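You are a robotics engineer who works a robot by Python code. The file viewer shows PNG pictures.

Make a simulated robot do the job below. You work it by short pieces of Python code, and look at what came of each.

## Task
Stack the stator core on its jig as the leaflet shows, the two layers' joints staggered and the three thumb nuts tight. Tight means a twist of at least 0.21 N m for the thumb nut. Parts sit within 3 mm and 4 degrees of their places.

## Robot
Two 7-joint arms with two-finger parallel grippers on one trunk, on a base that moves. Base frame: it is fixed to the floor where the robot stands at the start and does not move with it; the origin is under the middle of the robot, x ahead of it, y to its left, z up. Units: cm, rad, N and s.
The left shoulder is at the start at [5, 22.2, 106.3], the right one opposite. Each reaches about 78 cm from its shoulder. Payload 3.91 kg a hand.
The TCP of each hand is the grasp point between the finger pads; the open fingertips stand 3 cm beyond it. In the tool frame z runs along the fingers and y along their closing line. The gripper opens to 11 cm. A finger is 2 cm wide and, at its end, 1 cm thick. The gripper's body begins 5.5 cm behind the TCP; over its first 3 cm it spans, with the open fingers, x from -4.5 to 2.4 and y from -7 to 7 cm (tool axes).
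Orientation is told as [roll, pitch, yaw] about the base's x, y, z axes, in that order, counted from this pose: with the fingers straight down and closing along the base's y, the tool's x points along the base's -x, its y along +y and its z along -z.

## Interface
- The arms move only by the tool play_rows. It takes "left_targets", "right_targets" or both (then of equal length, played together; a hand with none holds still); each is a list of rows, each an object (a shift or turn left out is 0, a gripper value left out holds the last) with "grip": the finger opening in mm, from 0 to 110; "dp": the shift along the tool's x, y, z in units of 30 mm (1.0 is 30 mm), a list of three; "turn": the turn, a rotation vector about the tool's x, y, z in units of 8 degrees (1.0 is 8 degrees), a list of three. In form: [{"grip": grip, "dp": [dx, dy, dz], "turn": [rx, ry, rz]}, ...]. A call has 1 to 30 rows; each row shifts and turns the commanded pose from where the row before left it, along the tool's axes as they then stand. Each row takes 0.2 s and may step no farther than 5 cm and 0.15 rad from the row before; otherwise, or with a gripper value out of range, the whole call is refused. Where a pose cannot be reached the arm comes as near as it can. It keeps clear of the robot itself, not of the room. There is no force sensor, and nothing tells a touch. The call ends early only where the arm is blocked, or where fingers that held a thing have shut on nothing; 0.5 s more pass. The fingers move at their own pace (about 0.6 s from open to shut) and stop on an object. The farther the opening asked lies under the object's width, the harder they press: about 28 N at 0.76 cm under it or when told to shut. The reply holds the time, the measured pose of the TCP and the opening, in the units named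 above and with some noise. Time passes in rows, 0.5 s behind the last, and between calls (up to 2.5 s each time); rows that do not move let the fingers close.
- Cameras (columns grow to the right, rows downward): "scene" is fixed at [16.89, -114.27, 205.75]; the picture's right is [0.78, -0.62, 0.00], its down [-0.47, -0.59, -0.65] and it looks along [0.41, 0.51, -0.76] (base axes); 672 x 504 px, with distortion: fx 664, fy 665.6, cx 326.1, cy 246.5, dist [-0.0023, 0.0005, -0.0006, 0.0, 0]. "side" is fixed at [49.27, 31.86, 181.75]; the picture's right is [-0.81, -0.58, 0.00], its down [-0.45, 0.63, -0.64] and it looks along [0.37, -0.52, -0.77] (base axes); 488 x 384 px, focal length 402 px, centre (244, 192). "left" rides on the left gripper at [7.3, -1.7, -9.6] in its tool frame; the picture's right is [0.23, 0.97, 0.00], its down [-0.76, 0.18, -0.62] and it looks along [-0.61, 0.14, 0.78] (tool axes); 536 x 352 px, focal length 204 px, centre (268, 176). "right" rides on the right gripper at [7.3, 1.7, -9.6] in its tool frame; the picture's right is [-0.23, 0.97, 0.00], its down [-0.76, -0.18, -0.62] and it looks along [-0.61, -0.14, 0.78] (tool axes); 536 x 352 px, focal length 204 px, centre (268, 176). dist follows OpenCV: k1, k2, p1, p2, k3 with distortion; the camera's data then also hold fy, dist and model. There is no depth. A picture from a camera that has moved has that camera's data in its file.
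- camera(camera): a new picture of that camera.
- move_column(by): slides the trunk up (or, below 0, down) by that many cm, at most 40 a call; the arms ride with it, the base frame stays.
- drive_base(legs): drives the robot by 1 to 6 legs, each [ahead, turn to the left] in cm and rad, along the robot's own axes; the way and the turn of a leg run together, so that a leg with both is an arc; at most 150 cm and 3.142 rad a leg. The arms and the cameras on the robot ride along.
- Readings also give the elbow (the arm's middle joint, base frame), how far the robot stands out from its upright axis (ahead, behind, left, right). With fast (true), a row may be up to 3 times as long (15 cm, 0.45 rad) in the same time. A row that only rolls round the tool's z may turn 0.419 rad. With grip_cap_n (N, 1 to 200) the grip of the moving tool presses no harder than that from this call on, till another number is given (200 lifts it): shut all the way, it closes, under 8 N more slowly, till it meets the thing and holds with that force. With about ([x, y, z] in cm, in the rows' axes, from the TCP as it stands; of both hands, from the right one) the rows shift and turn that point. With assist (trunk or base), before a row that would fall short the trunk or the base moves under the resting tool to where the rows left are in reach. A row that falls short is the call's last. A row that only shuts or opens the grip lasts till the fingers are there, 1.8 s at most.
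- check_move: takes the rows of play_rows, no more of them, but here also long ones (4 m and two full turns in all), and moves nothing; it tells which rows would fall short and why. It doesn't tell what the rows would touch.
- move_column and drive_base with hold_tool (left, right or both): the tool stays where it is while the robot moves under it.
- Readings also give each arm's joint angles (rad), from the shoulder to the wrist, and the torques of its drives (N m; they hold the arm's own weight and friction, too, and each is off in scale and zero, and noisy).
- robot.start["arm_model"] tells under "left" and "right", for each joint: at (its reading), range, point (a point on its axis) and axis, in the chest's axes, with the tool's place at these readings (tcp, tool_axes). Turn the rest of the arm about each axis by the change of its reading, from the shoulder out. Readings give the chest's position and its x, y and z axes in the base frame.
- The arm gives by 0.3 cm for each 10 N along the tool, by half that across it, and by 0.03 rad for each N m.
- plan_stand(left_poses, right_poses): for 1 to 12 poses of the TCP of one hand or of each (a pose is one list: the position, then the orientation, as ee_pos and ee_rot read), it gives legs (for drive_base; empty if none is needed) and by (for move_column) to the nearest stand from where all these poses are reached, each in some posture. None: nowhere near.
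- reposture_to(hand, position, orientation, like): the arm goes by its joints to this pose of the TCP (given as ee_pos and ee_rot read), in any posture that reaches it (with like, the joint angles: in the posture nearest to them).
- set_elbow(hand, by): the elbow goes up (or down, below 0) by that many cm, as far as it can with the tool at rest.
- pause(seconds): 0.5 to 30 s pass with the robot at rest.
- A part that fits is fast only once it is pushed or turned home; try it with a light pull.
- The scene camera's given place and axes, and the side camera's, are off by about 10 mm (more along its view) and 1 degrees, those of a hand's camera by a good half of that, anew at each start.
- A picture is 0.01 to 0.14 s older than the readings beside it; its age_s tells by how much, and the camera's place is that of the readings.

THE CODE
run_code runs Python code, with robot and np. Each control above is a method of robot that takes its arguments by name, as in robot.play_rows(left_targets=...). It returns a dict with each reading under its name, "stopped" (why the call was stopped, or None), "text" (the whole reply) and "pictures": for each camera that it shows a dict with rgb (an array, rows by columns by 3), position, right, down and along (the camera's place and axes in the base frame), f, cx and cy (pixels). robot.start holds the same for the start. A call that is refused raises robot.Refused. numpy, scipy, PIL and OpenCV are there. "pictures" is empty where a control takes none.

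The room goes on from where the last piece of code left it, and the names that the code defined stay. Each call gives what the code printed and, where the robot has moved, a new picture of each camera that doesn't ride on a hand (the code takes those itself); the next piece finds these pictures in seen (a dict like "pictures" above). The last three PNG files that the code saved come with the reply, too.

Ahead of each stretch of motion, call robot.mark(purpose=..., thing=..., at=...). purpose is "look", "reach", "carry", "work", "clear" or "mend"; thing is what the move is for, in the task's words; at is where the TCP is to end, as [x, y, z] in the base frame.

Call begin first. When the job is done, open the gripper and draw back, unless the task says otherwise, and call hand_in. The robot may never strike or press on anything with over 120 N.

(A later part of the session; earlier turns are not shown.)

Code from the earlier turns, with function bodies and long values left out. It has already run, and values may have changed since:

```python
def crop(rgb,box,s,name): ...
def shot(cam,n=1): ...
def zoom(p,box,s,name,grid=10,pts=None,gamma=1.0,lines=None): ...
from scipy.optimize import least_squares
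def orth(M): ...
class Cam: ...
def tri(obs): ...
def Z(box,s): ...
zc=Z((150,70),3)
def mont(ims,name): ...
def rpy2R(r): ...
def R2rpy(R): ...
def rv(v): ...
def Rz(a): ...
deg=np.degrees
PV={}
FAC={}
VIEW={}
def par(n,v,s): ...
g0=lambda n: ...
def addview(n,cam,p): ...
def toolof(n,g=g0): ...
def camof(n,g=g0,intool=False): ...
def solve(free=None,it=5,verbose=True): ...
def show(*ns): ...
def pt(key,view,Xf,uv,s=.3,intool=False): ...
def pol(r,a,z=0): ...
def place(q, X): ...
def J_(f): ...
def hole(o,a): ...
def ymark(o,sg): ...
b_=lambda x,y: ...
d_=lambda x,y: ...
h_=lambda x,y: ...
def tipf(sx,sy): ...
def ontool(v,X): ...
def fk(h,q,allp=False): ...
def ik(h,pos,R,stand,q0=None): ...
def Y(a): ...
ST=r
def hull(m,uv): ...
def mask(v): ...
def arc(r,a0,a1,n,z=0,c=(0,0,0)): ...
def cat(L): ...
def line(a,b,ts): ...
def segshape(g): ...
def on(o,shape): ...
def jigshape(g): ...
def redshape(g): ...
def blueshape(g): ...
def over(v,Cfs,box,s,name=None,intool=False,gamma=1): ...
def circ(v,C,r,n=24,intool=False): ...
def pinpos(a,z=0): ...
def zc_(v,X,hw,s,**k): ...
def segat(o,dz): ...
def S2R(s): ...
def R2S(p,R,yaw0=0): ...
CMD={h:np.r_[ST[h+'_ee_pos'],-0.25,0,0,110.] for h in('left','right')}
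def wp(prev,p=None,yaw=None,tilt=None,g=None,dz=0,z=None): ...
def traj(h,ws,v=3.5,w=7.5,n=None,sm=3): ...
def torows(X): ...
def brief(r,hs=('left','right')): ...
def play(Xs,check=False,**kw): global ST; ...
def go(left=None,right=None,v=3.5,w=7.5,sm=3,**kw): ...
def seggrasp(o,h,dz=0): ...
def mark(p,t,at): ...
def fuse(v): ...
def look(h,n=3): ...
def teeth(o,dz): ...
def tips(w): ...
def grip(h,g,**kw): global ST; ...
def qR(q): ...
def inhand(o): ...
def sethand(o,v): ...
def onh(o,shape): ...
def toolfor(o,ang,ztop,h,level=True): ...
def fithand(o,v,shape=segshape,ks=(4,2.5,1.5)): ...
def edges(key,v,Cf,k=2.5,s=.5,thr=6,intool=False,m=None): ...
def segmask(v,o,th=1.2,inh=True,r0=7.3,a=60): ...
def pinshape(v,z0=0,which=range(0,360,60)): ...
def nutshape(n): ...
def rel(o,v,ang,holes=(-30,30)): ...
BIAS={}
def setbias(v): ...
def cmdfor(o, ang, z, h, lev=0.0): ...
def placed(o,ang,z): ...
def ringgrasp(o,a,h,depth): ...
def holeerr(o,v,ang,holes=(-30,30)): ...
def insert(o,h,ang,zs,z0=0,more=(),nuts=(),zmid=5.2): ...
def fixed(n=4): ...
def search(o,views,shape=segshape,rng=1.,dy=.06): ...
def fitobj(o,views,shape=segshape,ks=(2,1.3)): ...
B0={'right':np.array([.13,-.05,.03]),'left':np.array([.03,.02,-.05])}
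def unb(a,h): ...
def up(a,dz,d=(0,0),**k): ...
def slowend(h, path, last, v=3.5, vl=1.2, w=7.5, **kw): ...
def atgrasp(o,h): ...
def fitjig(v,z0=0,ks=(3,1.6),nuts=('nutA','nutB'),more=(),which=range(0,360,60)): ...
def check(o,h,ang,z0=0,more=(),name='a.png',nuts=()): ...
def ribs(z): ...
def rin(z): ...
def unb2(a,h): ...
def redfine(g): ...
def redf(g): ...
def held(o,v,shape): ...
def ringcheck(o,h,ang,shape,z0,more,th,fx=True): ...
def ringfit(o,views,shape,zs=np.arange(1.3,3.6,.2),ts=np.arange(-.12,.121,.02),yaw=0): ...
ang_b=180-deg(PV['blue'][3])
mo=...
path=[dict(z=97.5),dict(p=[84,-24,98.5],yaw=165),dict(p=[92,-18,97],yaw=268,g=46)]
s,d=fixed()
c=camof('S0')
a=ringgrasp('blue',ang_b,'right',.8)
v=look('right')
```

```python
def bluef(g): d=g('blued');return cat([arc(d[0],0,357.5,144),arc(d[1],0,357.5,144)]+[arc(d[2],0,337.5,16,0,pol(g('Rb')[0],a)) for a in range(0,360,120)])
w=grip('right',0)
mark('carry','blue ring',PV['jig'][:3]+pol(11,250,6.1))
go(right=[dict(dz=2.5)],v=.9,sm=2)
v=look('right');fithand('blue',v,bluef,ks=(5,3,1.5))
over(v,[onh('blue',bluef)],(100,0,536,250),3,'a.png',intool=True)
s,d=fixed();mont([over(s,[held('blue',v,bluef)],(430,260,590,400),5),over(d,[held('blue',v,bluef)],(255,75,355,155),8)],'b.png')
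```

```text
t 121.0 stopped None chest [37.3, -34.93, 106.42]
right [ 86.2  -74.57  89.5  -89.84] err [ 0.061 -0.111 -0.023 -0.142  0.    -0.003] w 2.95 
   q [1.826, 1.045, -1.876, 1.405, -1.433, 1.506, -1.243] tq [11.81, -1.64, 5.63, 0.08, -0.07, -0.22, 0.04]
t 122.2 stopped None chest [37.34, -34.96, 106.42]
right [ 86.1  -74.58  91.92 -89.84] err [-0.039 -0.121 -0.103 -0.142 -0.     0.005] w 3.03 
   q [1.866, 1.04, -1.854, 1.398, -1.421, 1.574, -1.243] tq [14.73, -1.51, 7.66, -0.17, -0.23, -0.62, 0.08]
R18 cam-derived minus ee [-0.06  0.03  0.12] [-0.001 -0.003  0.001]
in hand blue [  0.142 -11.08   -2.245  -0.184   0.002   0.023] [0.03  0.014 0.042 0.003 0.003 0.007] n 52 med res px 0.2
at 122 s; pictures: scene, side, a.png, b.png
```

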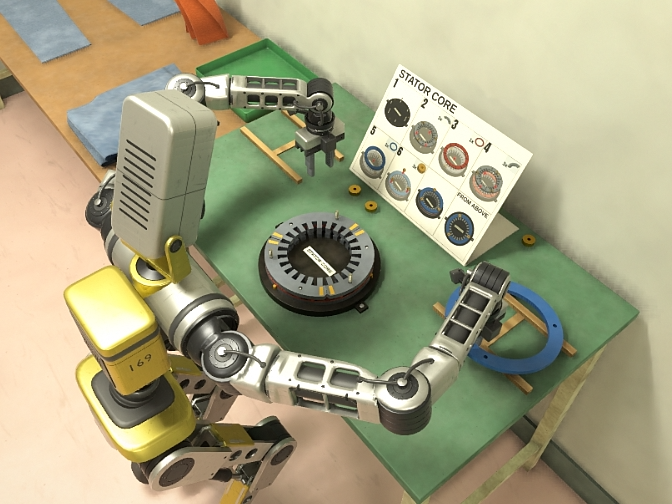

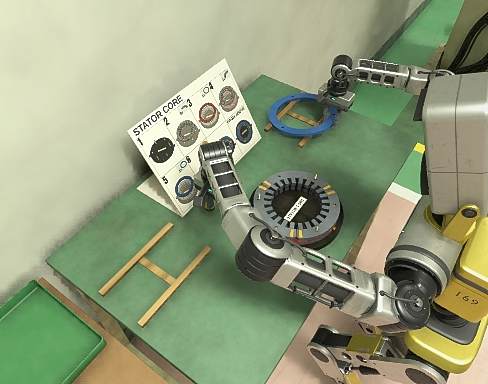

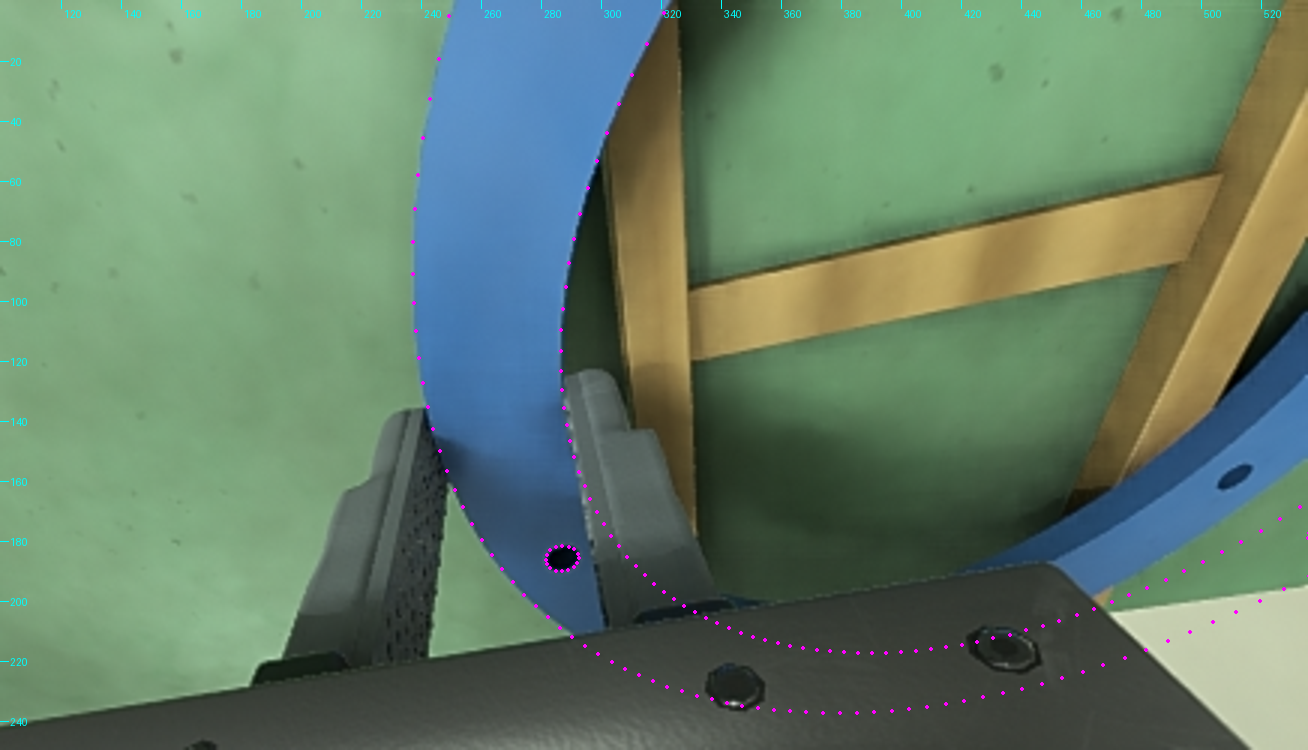

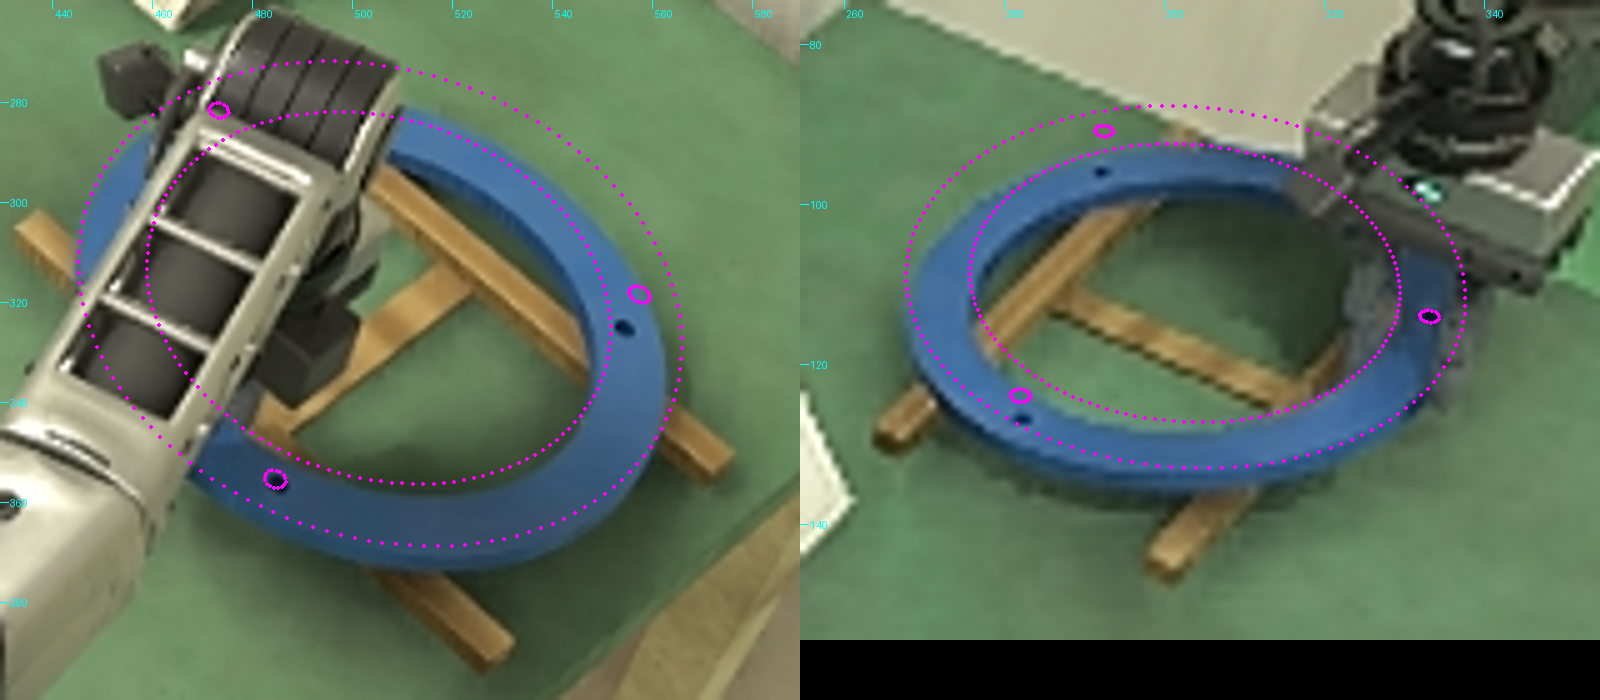

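```python
mark('mend','blue ring',CMD['right'][:3]-[0,0,2.5])
go(right=[dict(dz=-2.45)],v=.7,sm=2);grip('right',35)
for k in [k for k in FAC if k.endswith('blueh')]: del FAC[k]
s,d=fixed();par('blue2',PV['blue'],[1,1,.1,.1]);fitobj('blue2',[s,d],blueshape)
zoom(VIEW[s]['p'],(60,250,320,504),5,'a.png',grid=20);zoom(VIEW[d]['p'],(290,170,488,384),6,'b.png',grid=20)
zoom(VIEW['L12']['p'],(300,0,536,260),5,'c.png',grid=20)
```

```text
t 123.4 stopped None chest [37.29, -34.93, 106.42]
right [ 86.07 -74.61  89.81 -89.78] err [-0.069 -0.151  0.237 -0.084 -0.001 -0.018] w 2.95 
   q [1.822, 1.056, -1.857, 1.417, -1.443, 1.506, -1.239] tq [11.64, -1.53, 5.73, -0.2, -0.17, -0.23, 0.11]
t 124.0 stopped None chest [37.3, -34.94, 106.42]
right [ 86.19 -74.6   89.67 -89.67] err [ 0.051 -0.141  0.097  0.03  -0.001 -0.007] w 3.57 
   q [1.817, 1.047, -1.861, 1.407, -1.44, 1.513, -1.243] tq [11.35, -1.71, 5.71, 0.13, 0.06, -0.11, 0.05]
blue2 [ 97.214 -74.586  87.384   1.398] [0.022 0.016 0.027 0.003] [101, 111] [0.12, 0.095]
at 124 s; pictures: scene, side, a.png, b.png, c.png
```

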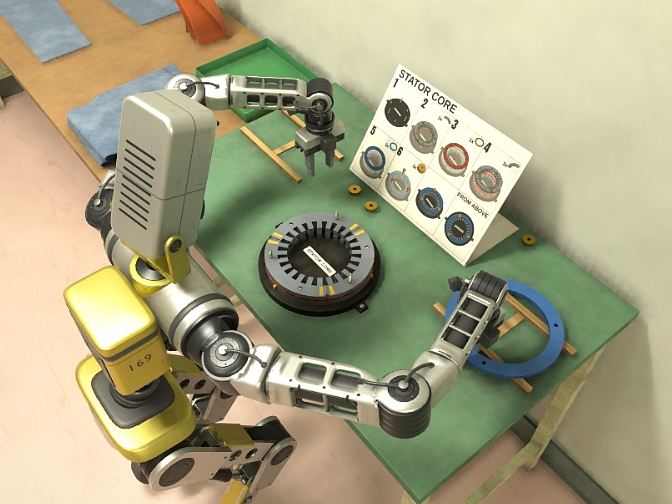

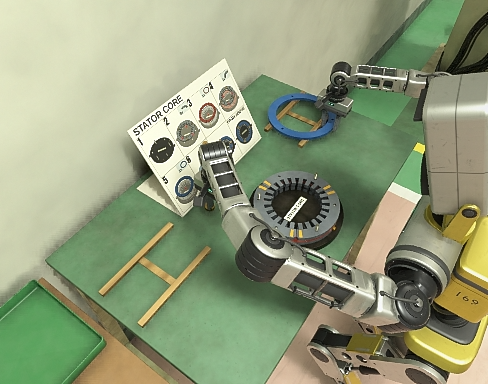

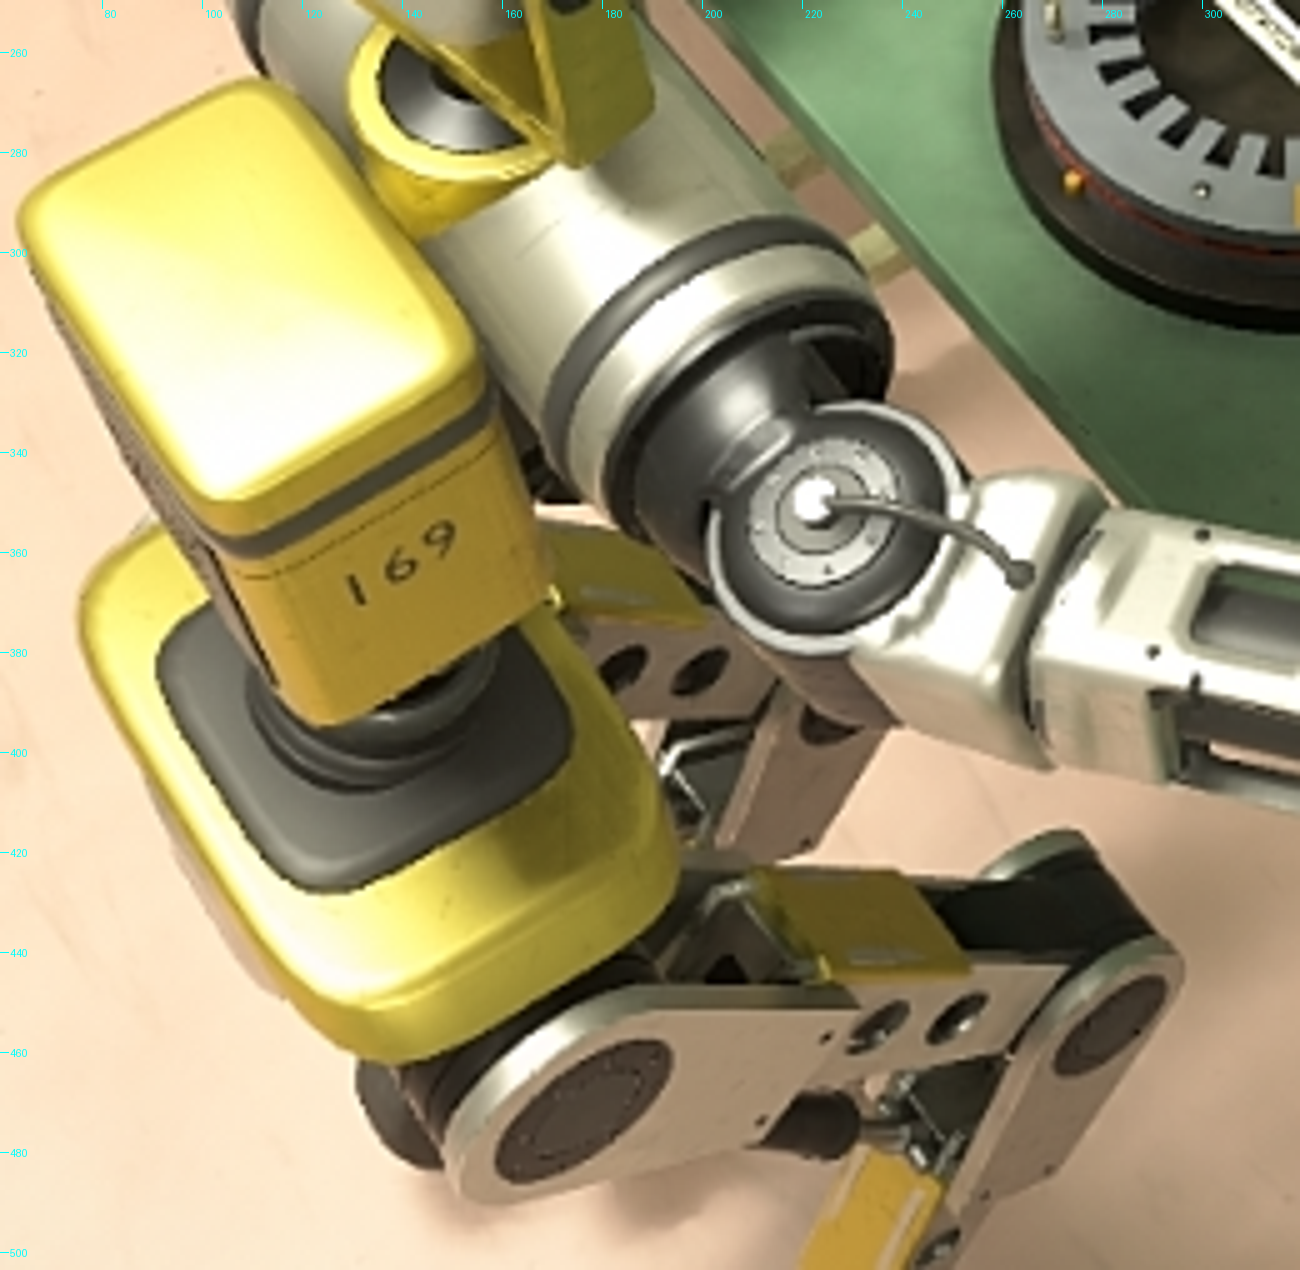

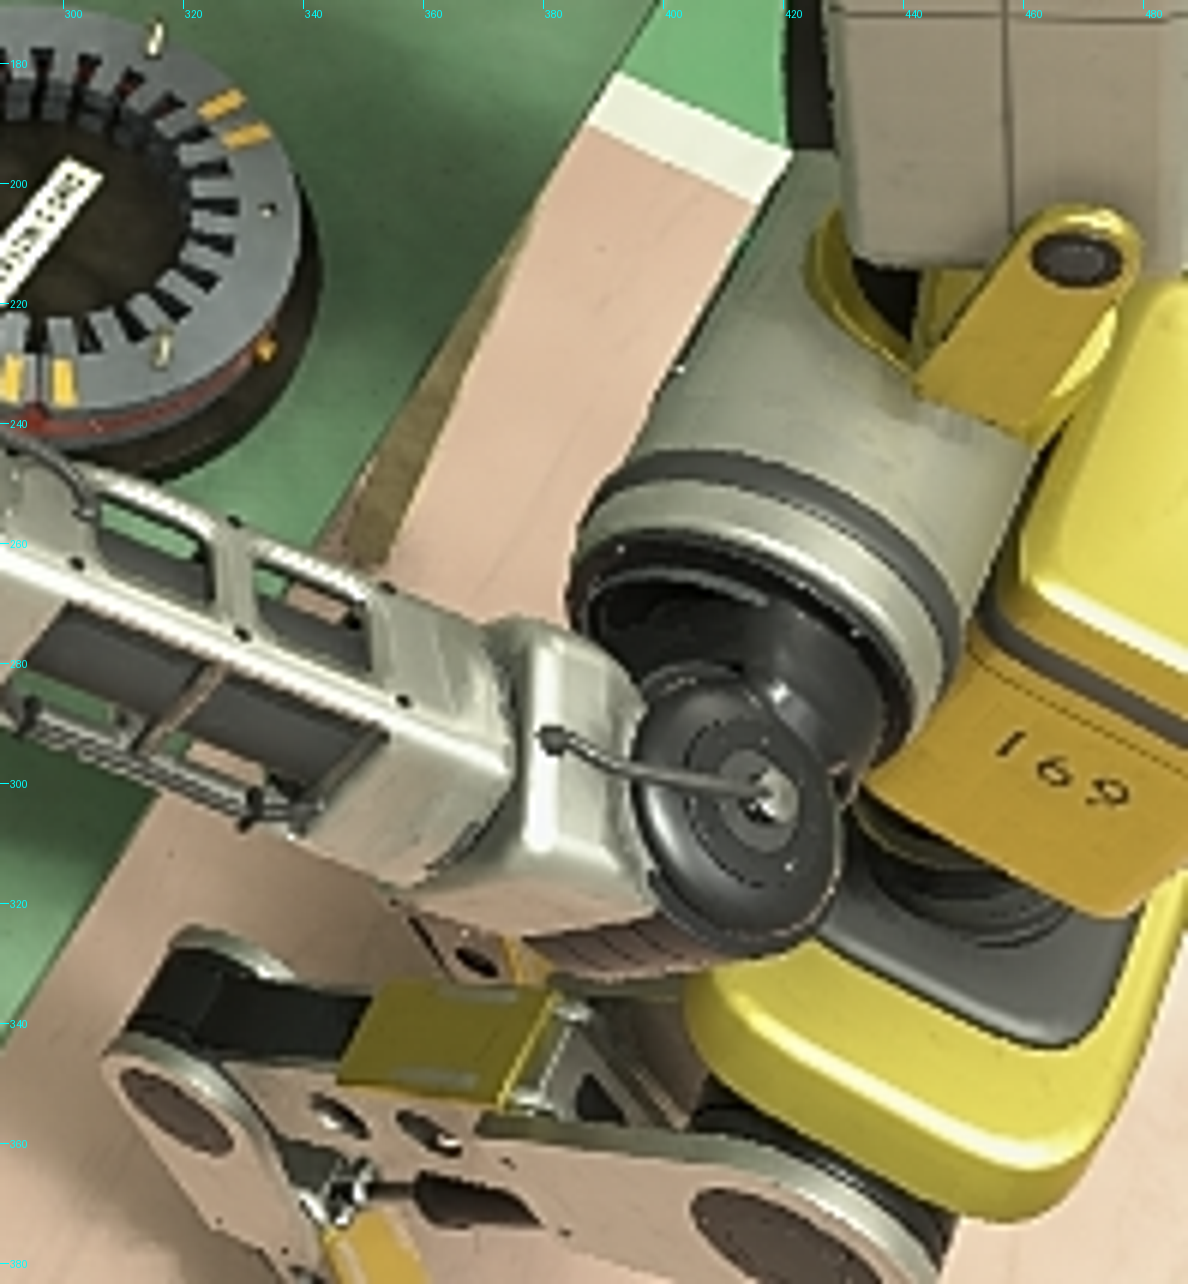

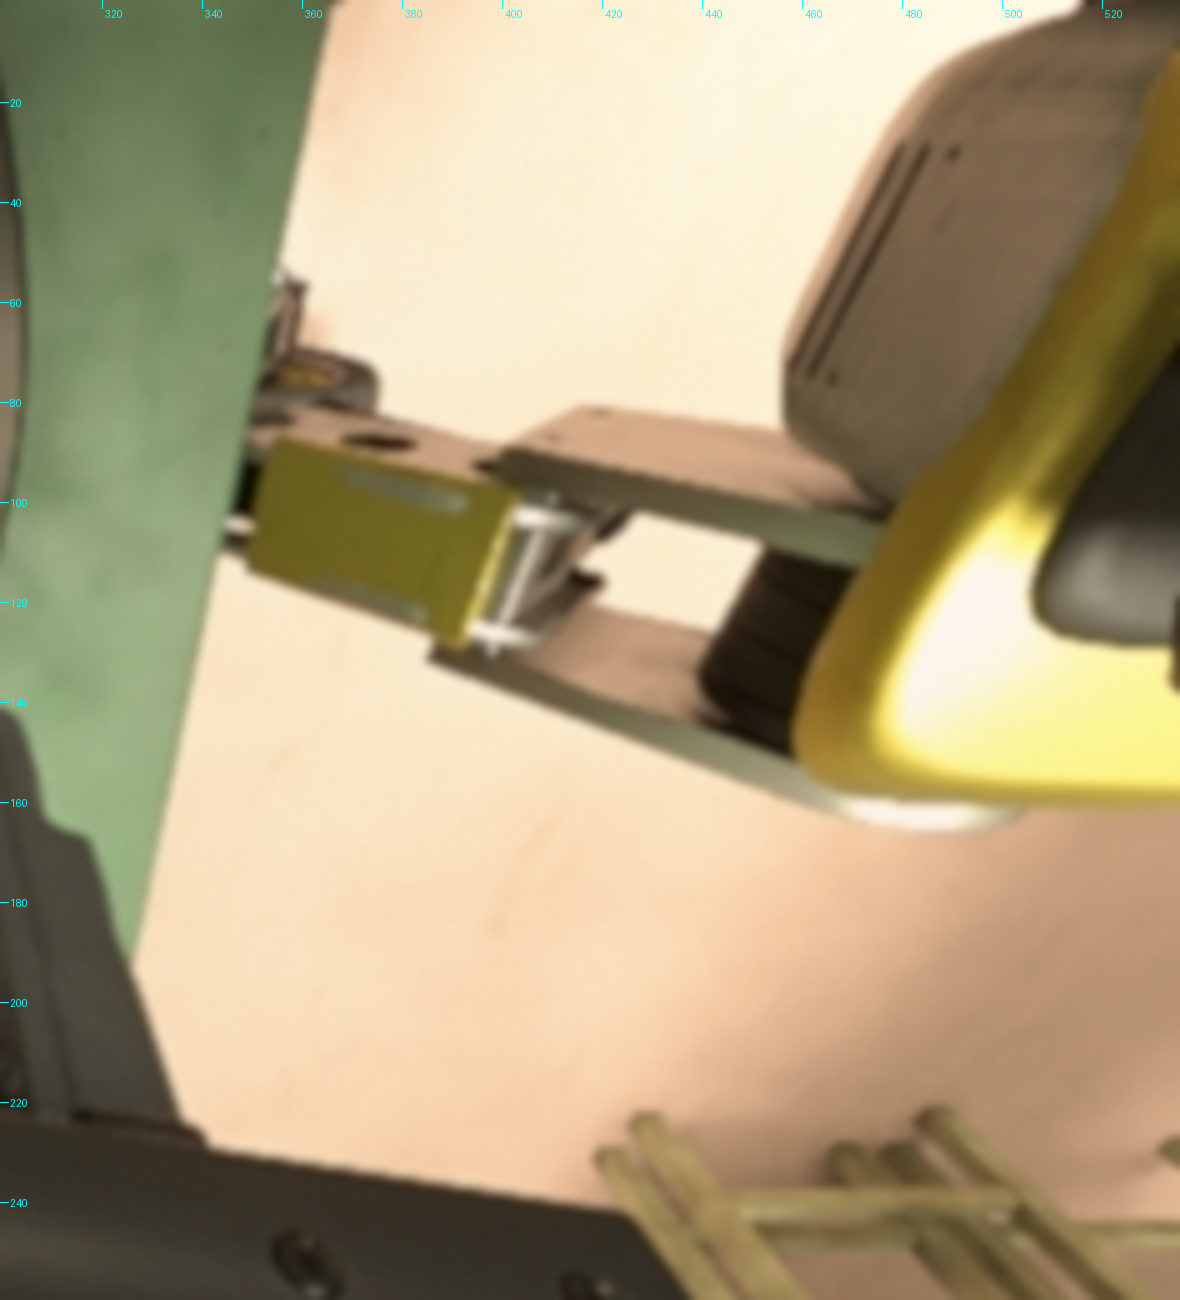

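```python
cs,cd=camof(s),camof(d);A_=Z((60,250),5);B_=Z((290,170),6);b0=np.array([37.3,-34.95,0])
def sym(a,b):
    f=lambda X:np.r_[cs.proj(b0+X*[1,-1,1])-A_(*a),cd.proj(b0+X)-B_(*b)];r=least_squares(f,[0,15,70]);return r.x.round(1),r.fun.round(1)
for n,a,b in [('knee',(1110,1025),(165,1112)),('kneefront',(1183,968),(103,1060)),('hip',(585,1110),(785,1245)),('pelvis front low',(672,895),(690,1035)),('pelvis rear low',(400,1062),(1020,1220)),('chest box front low',(548,595),(868,785)),('thigh plate',(828,980),(505,1108)),('shoulder',(817,505),(770,797))]: print(n,sym(a,b))
print('edge',camof('L12').atz([[352,62],[328,180]],85.0),camof('R2').atz([[167,0],[250,215]],85.0))
print('front right leg',cd.atz([[345,262],[353,262],[378,207]],40),cs.atz([[402,500]],75), camof('R0').atz([[157,98],[144,113]],0))
zoom(VIEW['L4']['p'],(400,80,536,260),5,'a.png');zoom(VIEW['R12']['p'],(0,0,220,240),5,'b.png');zoom(VIEW['R11']['p'],(0,0,300,300),4,'c.png')
```

```text
knee (array([16.1, 15.4, 39.6]), array([ 0.3,  0.3,  0.4, -0.5]))
kneefront (array([20.4, 16. , 41.9]), array([-0.1, -0.1, -0.1,  0.2]))
hip (array([-9.7, 16.2, 70.2]), array([-0.2, -0.2, -0.2,  0.3]))
pelvis front low (array([-2.4, 12.2, 74.5]), array([-0.5, -0.8, -0.6,  1. ]))
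pelvis rear low (array([-15.1,  14.7,  80.6]), array([-0.4, -0.6, -0.4,  0.7]))
chest box front low (array([-2.2,  8.3, 93.5]), array([-0.1, -0.3, -0.1,  0.3]))
thigh plate (array([ 2.2, 15.1, 64.4]), array([-0.1, -0.1, -0.1,  0.1]))
shoulder (array([  3.1,  23.4, 113.4]), array([ 0.1,  0.3,  0.1, -0.3]))
edge [[ 58.689 -36.874  85.   ]
 [ 58.788 -22.539  85.   ]] [[ 58.453 -62.534  85.   ]
 [ 58.236 -85.651  85.   ]]
front right leg [[ 61.556 -57.695  40.   ]
 [ 58.926 -59.541  40.   ]
 [ 61.789 -91.426  40.   ]] [[ 58.757 -85.804  75.   ]] [[ 63.01  -85.552   0.   ]
 [ 69.119 -98.045   0.   ]]
at 124 s; pictures: a.png, b.png, c.png
```

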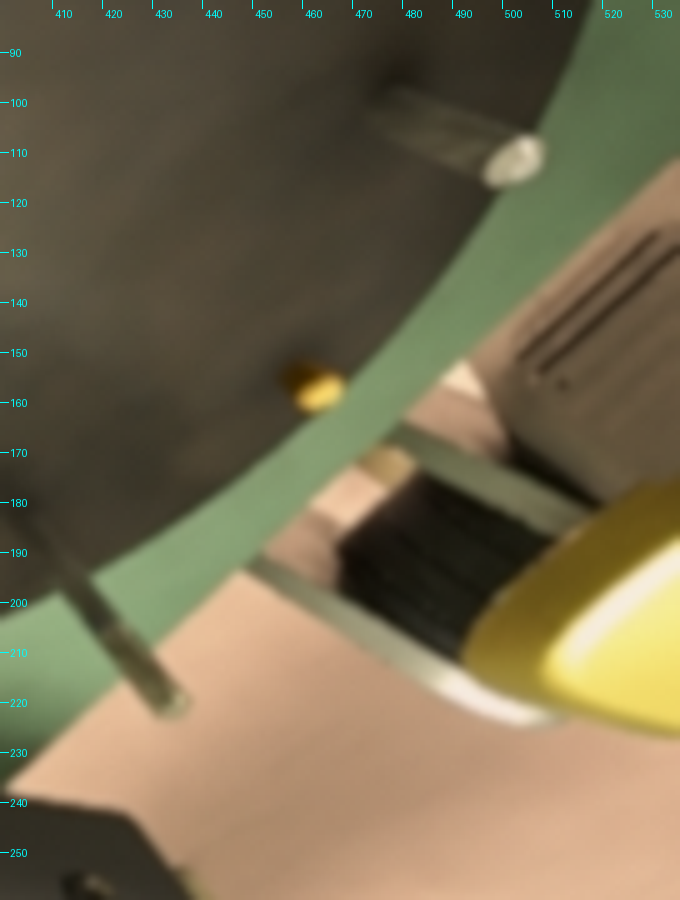

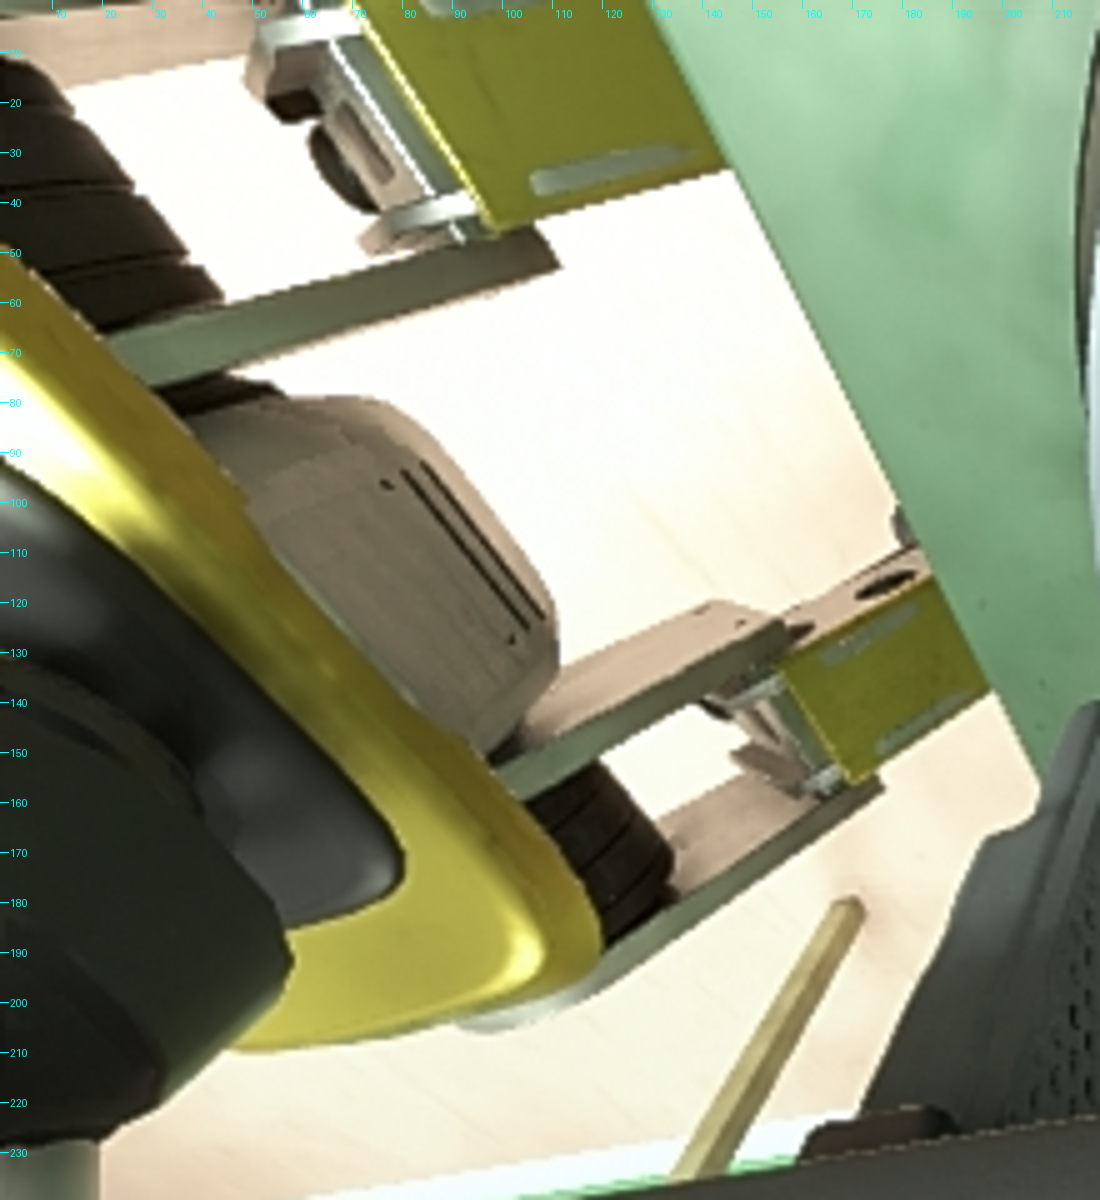

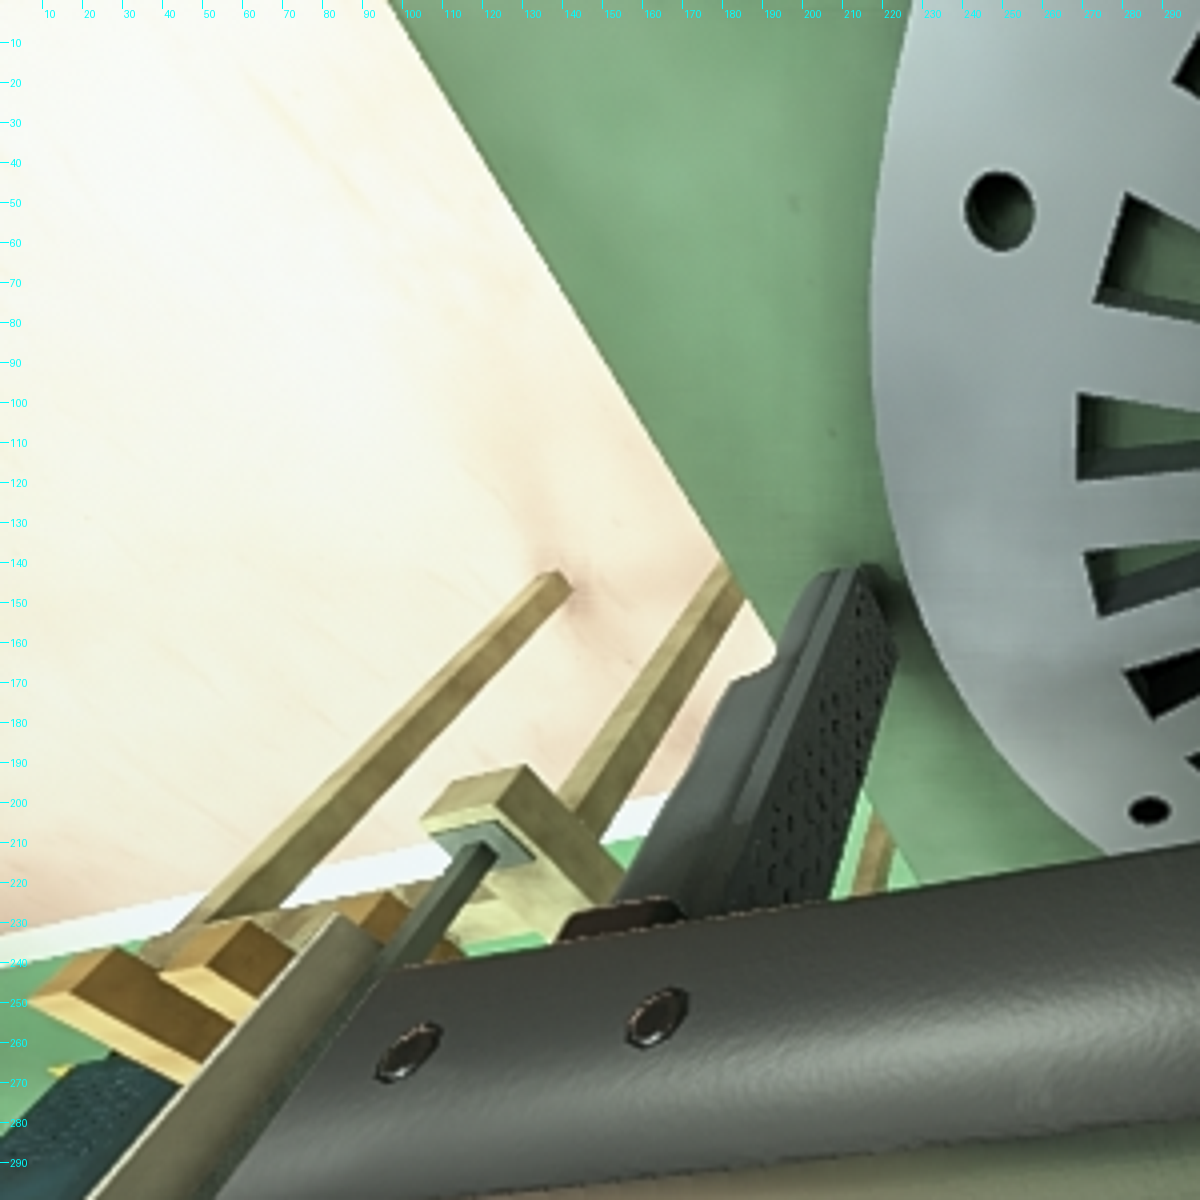

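```python
c11=camof('R11');c2=camof('R2');c4=camof('R4')
print('feet',c11.atz([[139,144],[183,141]],0))
A4=Z((60,0),4);B4=Z((0,0),4)
for n,a,b in [('blk1',(302,690),(525,765)),('blk2',(203,738),(421,822)),('rod',(266,762),(492,842))]: print(n,tri([(c2,A4(*a)),(c11,B4(*b))]))
Bc=PV['blue2'][:3];Jc=PV['jig'][:3].copy()
st=[49,-49.7,106.3,0]
for h,p,a in [('left',Bc+pol(11,108,2.2),198),('left',Bc+pol(11,108,11),198),('right',Bc+pol(11,288,2.2),-162),('right',Bc+pol(11,288,11),-162),('left',Jc+pol(11,57.5,10),147.5),('right',Jc+pol(11,237.5,10),-212.5),('left',PV['nutA']+[0,0,2],270),('left',PV['nutB']+[0,0,2],270),('left',pinpos(120,9),270),('left',pinpos(0,9),230)]:
    e,q=ik(h,p,Y(a),st,[1.85,.5,-1.75,1.4,-1.3,1.5,1.]);print(h,np.round(p,0),a,round(e,2),q.round(2),'elbow',(fk(h,q,True)[2][3]+st[:3]).round(0))
mont([zoom(VIEW['R2']['p'],(0,100,260,352),3,None),zoom(VIEW['R8']['p'],(0,0,200,300),3,None)],'a.png')
```

```text
feet [[ -16.304 -100.274    0.   ]
 [   7.764 -105.182    0.   ]]
blk1 (array([ 22.033, -90.91 ,  58.708]), [array([-0.1, -0.1]), array([0.1, 0.1])])
blk2 (array([ 16.97 , -90.772,  62.657]), [array([-0.2, -0.3]), array([0.3, 0.3])])
rod (array([ 18.214, -94.544,  61.326]), [array([-0.2, -0.2]), array([0.2, 0.2])])
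left [ 94. -64.  90.] 198 0.0 [ 1.75 -0.3  -1.77  0.93 -1.28  1.47  1.51] elbow [ 82. -38. 111.]
left [ 94. -64.  98.] 198 0.0 [ 1.9  -0.32 -1.69  0.83 -1.19  1.62  1.45] elbow [ 80. -39. 115.]
right [101. -85.  90.] -162 0.0 [ 1.79  0.92 -1.84  1.33 -1.42  1.51  0.08] elbow [ 73. -94. 110.]
right [101. -85.  98.] -162 0.0 [ 1.93  0.88 -1.78  1.26 -1.38  1.71  0.06] elbow [ 73. -94. 113.]
left [ 83. -27.  97.] 147.5 0.0 [ 1.98  1.08 -1.67  2.17 -1.27  1.68  0.53] elbow [ 69.  -2. 112.]
right [ 72. -45.  97.] -212.5 0.0 [ 2.23  0.08 -1.68  2.07 -0.99  1.23  2.42] elbow [ 78. -72. 124.]
left [ 99. -23.  89.] 270 0.0 [ 1.84  0.81 -1.93  1.49 -1.37  1.42  2.21] elbow [ 75.  -7. 111.]
left [ 99. -30.  89.] 270 0.0 [ 1.84  0.67 -1.93  1.53 -1.35  1.39  2.38] elbow [ 78. -11. 112.]
left [ 87. -31.  96.] 270 0.0 [ 2.11  0.87 -1.91  2.03 -1.23  1.5   2.66] elbow [ 72.  -6. 116.]
left [ 77. -47.  96.] 230 0.0 [ 2.18  0.35 -1.8   2.14 -1.08  1.28  2.52] elbow [ 78. -19. 122.]
at 124 s; pictures: a.png
```

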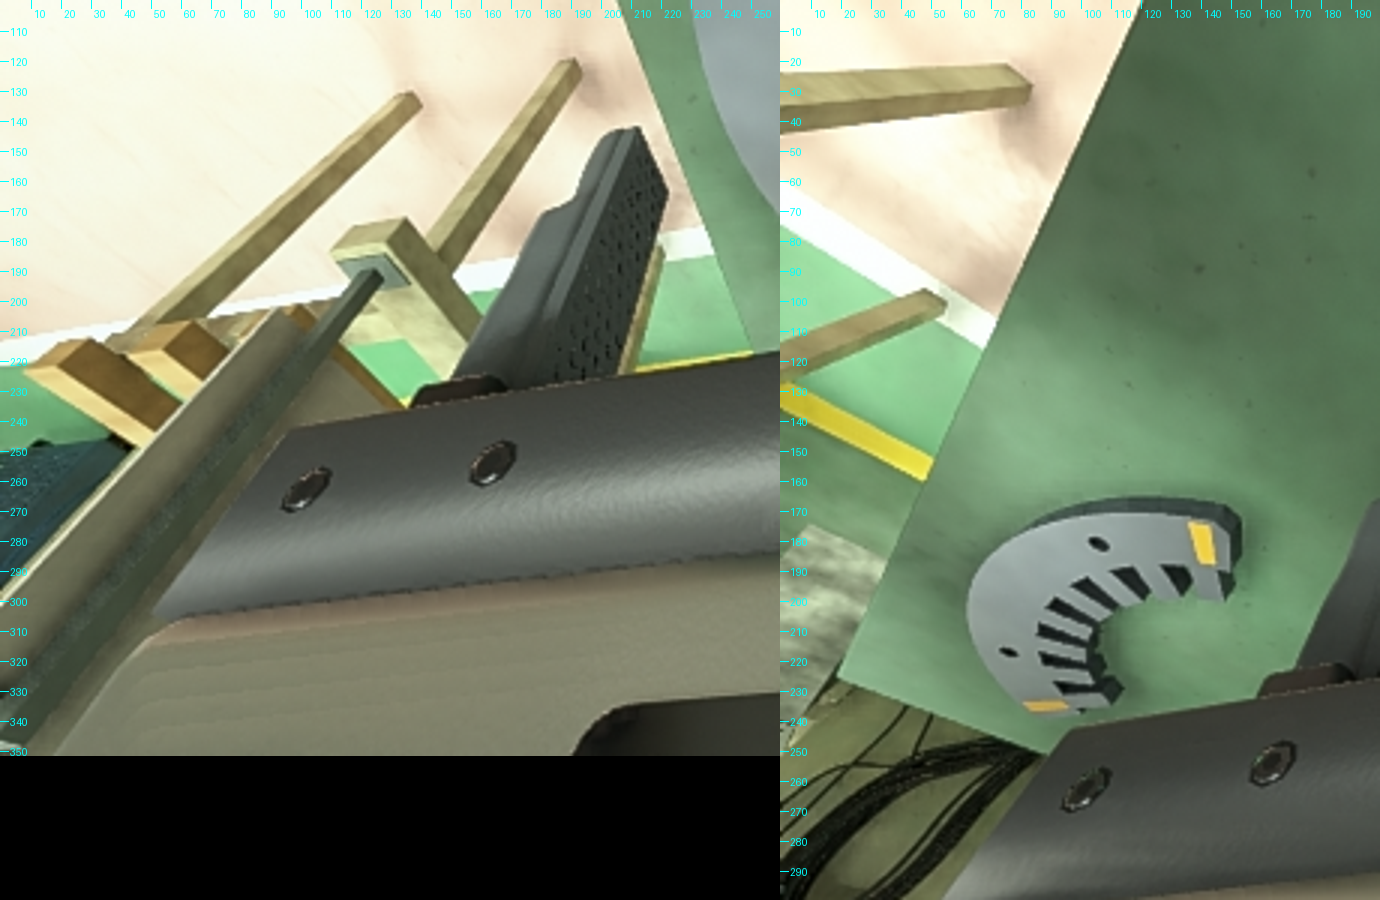

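```python
for z in (95,105,120): print(z,cs.atz([[u,503] for u in (0,150,300,450,671)],z)[:,:2].round(0).tolist())
# bearings of the stand's upright edges from the hand camera
for n,uv in [('post top',(15,340)),('post',(126,190)),('board edge',(95,203)),('board low',(2,298)),('board r',(140,236)),('leg3',(220,183))]:
    dd=c2.ray(uv);print(n,'bearing',deg(np.arctan2(dd[1],dd[0])).round(1),'elev',deg(np.arcsin(dd[2])).round(1))
print(c2.pos,'feet',camof('R8').atz([[82,26],[54,99]],0),c2.atz([220,183],0))
def sweep(st,legs,pts):
    x,y,a=st;out=[]
    for d_,t_ in legs:
        for i in range(10):
            a+=t_/20;x+=d_/10*np.cos(a);y+=d_/10*np.sin(a);a+=t_/20;out.append([np.array([x,y])+Rz(a)[:2,:2]@p for p in pts])
    return (x,y,a),np.array(out)
legs=[[0,-.82],[10.3,0],[5,.735]]
e,q=ik('right',[37.3+53,-35-22,99],Y(-130),[37.3,-35,106.3,0],ST['right_joint angles']);el=fk('right',q,True)[2][3];print(el)
end,o=sweep((37.3,-34.95,0),legs,[el[:2],[53,-22],[0,15.5],[48,6]]);print(end,'elbow min x',o[:,0].min(0),'hand',o[:,1].min(0),'hip max x',o[:,2,0].max(),o[-1])
mont([zoom(VIEW[x]['p'],(0,0,536,352),1,None) for x in ('R2','R4','R8')],'a.png');mont([zoom(VIEW[x]['p'],(0,0,536,352),1,None) for x in ('R12','R15','L21')],'b.png')
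```

```text
95 [[0.0, -49.0], [20.0, -64.0], [39.0, -80.0], [58.0, -95.0], [87.0, -118.0]]
105 [[2.0, -55.0], [19.0, -69.0], [37.0, -83.0], [55.0, -97.0], [81.0, -118.0]]
120 [[4.0, -63.0], [19.0, -75.0], [34.0, -87.0], [49.0, -99.0], [71.0, -117.0]]
post top bearing -146.5 elev -9.1
post bearing -147.4 elev -37.3
board edge bearing -151.1 elev -32.1
board low bearing -151.9 elev -13.6
board r bearing -138.0 elev -29.4
leg3 bearing -121.3 elev -47.6
[ 65.089 -64.632 103.711] feet [[  16.121  -99.335    0.   ]
 [  15.923 -143.328    0.   ]] [  15.851 -145.471    0.   ]
[ 28.846 -37.615   9.175]
(np.float64(48.72411405592685), np.float64(-44.61848364970613), -0.08500000000000041) elbow min x [ 29.478 -90.788] hand [ 57.373 -96.24 ] hip max x 55.65963879582928 [[ 74.273 -84.546]
 [ 99.665 -71.039]
 [ 50.04  -29.174]
 [ 97.06  -42.715]]
at 124 s; pictures: a.png, b.png
```

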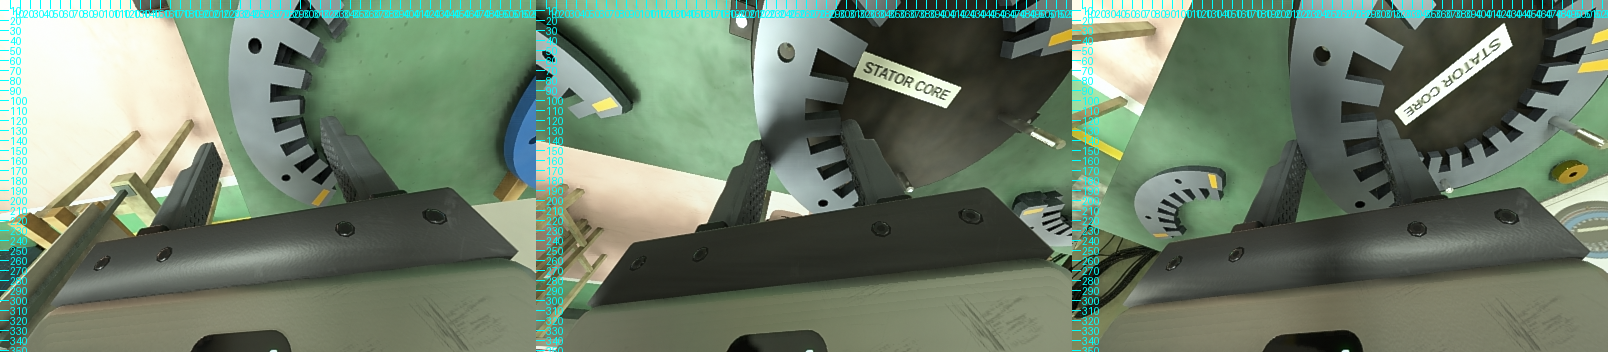

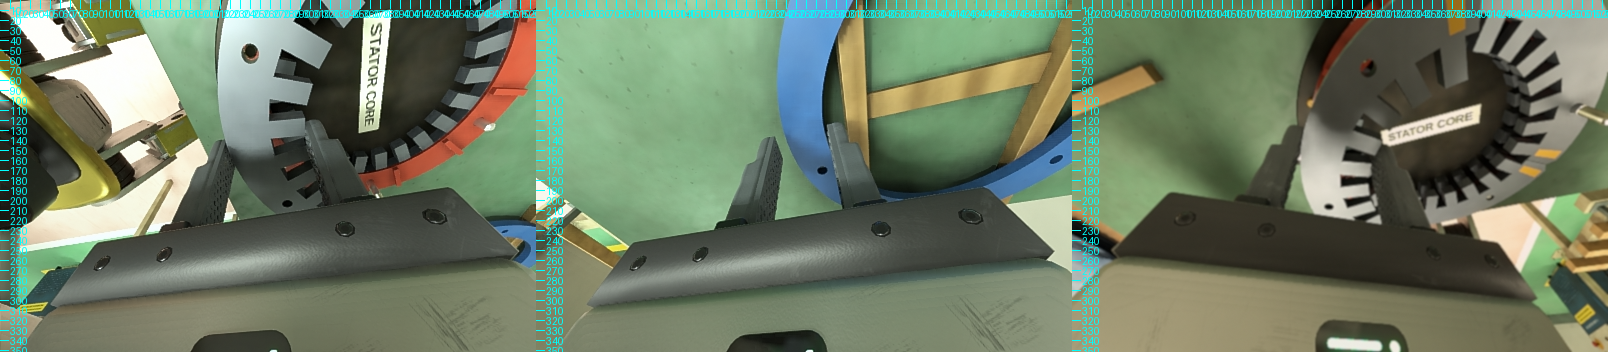

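```python
def resync():
    for h in CMD:
        s=R2S(ST[h+'_ee_pos'],rpy2R(ST[h+'_ee_rot']),CMD[h][3]);CMD[h][:4]=s[:4]
def drive(legs,**k):
    global ST
    ST=robot.drive_base(legs=legs,**k);print(ST['text']);resync()
mark('reach','blue ring',Bc+pol(11,288,2.2))
pr_=[dict(z=93),dict(p=[90.3,-57,98.5],yaw=-150,g=46)];pl_=[dict(p=[85.3,-29,99],yaw=210)]
go(pl_,pr_,check=True);go(pl_,pr_);print(ST['right_elbow'])
if not ST['stopped']: drive(legs)
```

```text
12 every row is in reach
t 127.4 stopped None chest [37.41, -34.99, 106.36]
left [ 85.26 -28.99  98.85 210.06] err [-0.04   0.01  -0.15   0.057 -0.004 -0.   ] w 4.55 
   q [2.014, 0.325, -1.838, 1.408, -1.136, 1.529, 1.548] tq [13.52, 1.62, 4.85, -1.99, -0.14, -0.03, 0.14]
right [  90.38  -57.22   98.51 -150.23] err [ 0.08  -0.22   0.01  -0.23  -0.    -0.001] w 4.64 
   q [1.962, 0.602, -1.85, 1.278, -1.251, 1.616, 0.112] tq [14.1, 0.31, 5.47, -0.68, -0.06, -0.22, 0.06]
[66.01, -72.81, 115.61]
t: 132.7
left_ee_pos: [77.3, -68.68, 98.89]
left_ee_rot: [0.003, -0.005, 2.848]
left_grip_width: 4.55
left_joint angles: [2.014, 0.323, -1.838, 1.407, -1.136, 1.529, 1.548]
left_joint torques: [13.69, 1.29, 4.99, -2.19, -0.09, 0.02, 0.07]
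left_elbow: [83.19, -40.16, 118.2]
right_ee_pos: [60.32, -91.71, 98.43]
right_ee_rot: [0.001, 0.001, 2.844]
right_grip_width: 4.64
right_joint angles: [1.96, 0.602, -1.85, 1.278, -1.253, 1.616, 0.113]
right_joint torques: [13.93, -0.3, 5.47, -0.93, -0.07, -0.21, 0.06]
right_elbow: [32.54, -84.35, 115.58]
trunk travel left (down, up): [-30.5, 17.8]
robot x, y, heading: [39.98, -37.85, -0.821]
stands out: [62.8, 29.3, 36.7, 44.5]
chest position: [40.05, -37.84, 106.16]
chest axes: [[0.6815, -0.7318, 0.0], [0.7318, 0.6815, 0.0], [0.0, 0.0, 1.0]]
stopped in leg 2: the robot was blocked (the scanner: something stands in the base's way); the commanded pose is now the measured one
at 133 s; pictures: scene, side
```

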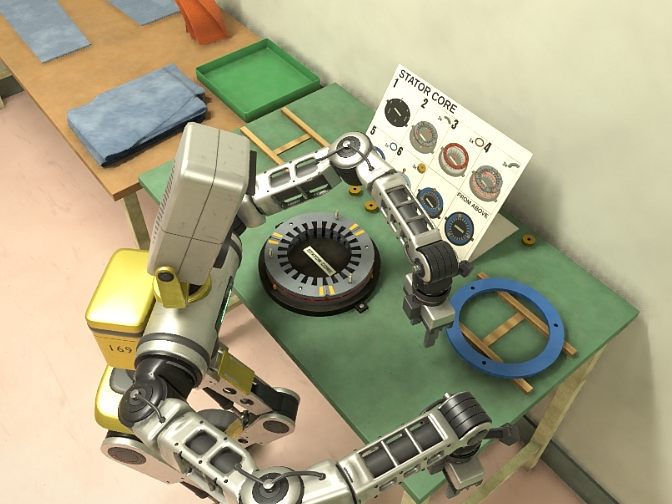

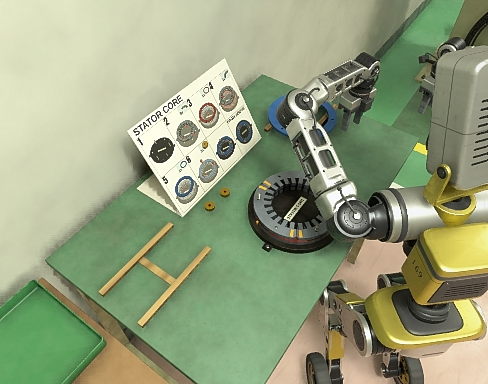

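```python
drive([[0,.08],[7.2,.55],[1.5,0]])
```

```text
t: 137.3
left_ee_pos: [85.79, -59.62, 98.89]
left_ee_rot: [0.004, -0.002, 3.109]
left_grip_width: 4.55
left_joint angles: [2.014, 0.325, -1.838, 1.407, -1.136, 1.529, 1.548]
left_joint torques: [13.64, 1.29, 5.02, -1.97, -0.09, 0.02, 0.08]
left_elbow: [84.04, -30.5, 117.93]
right_ee_pos: [75.21, -86.17, 98.37]
right_ee_rot: [0.003, 0.002, 3.106]
right_grip_width: 4.64
right_joint angles: [1.96, 0.602, -1.848, 1.278, -1.253, 1.616, 0.113]
right_joint torques: [14.27, -0.49, 5.35, -0.64, -0.06, -0.21, 0.06]
right_elbow: [46.4, -86.58, 115.36]
trunk travel left (down, up): [-30.5, 17.8]
robot x, y, heading: [42.04, -39.28, -0.565]
stands out: [62.8, 29.3, 36.7, 44.5]
chest position: [41.8, -39.41, 106.35]
chest axes: [[0.8468, -0.5319, 0.0], [0.5319, 0.8468, 0.0], [0.0, 0.0, 1.0]]
stopped in leg 2: the robot was blocked (the scanner: something stands in the base's way); the commanded pose is now the measured one
at 137 s; pictures: scene, side
```

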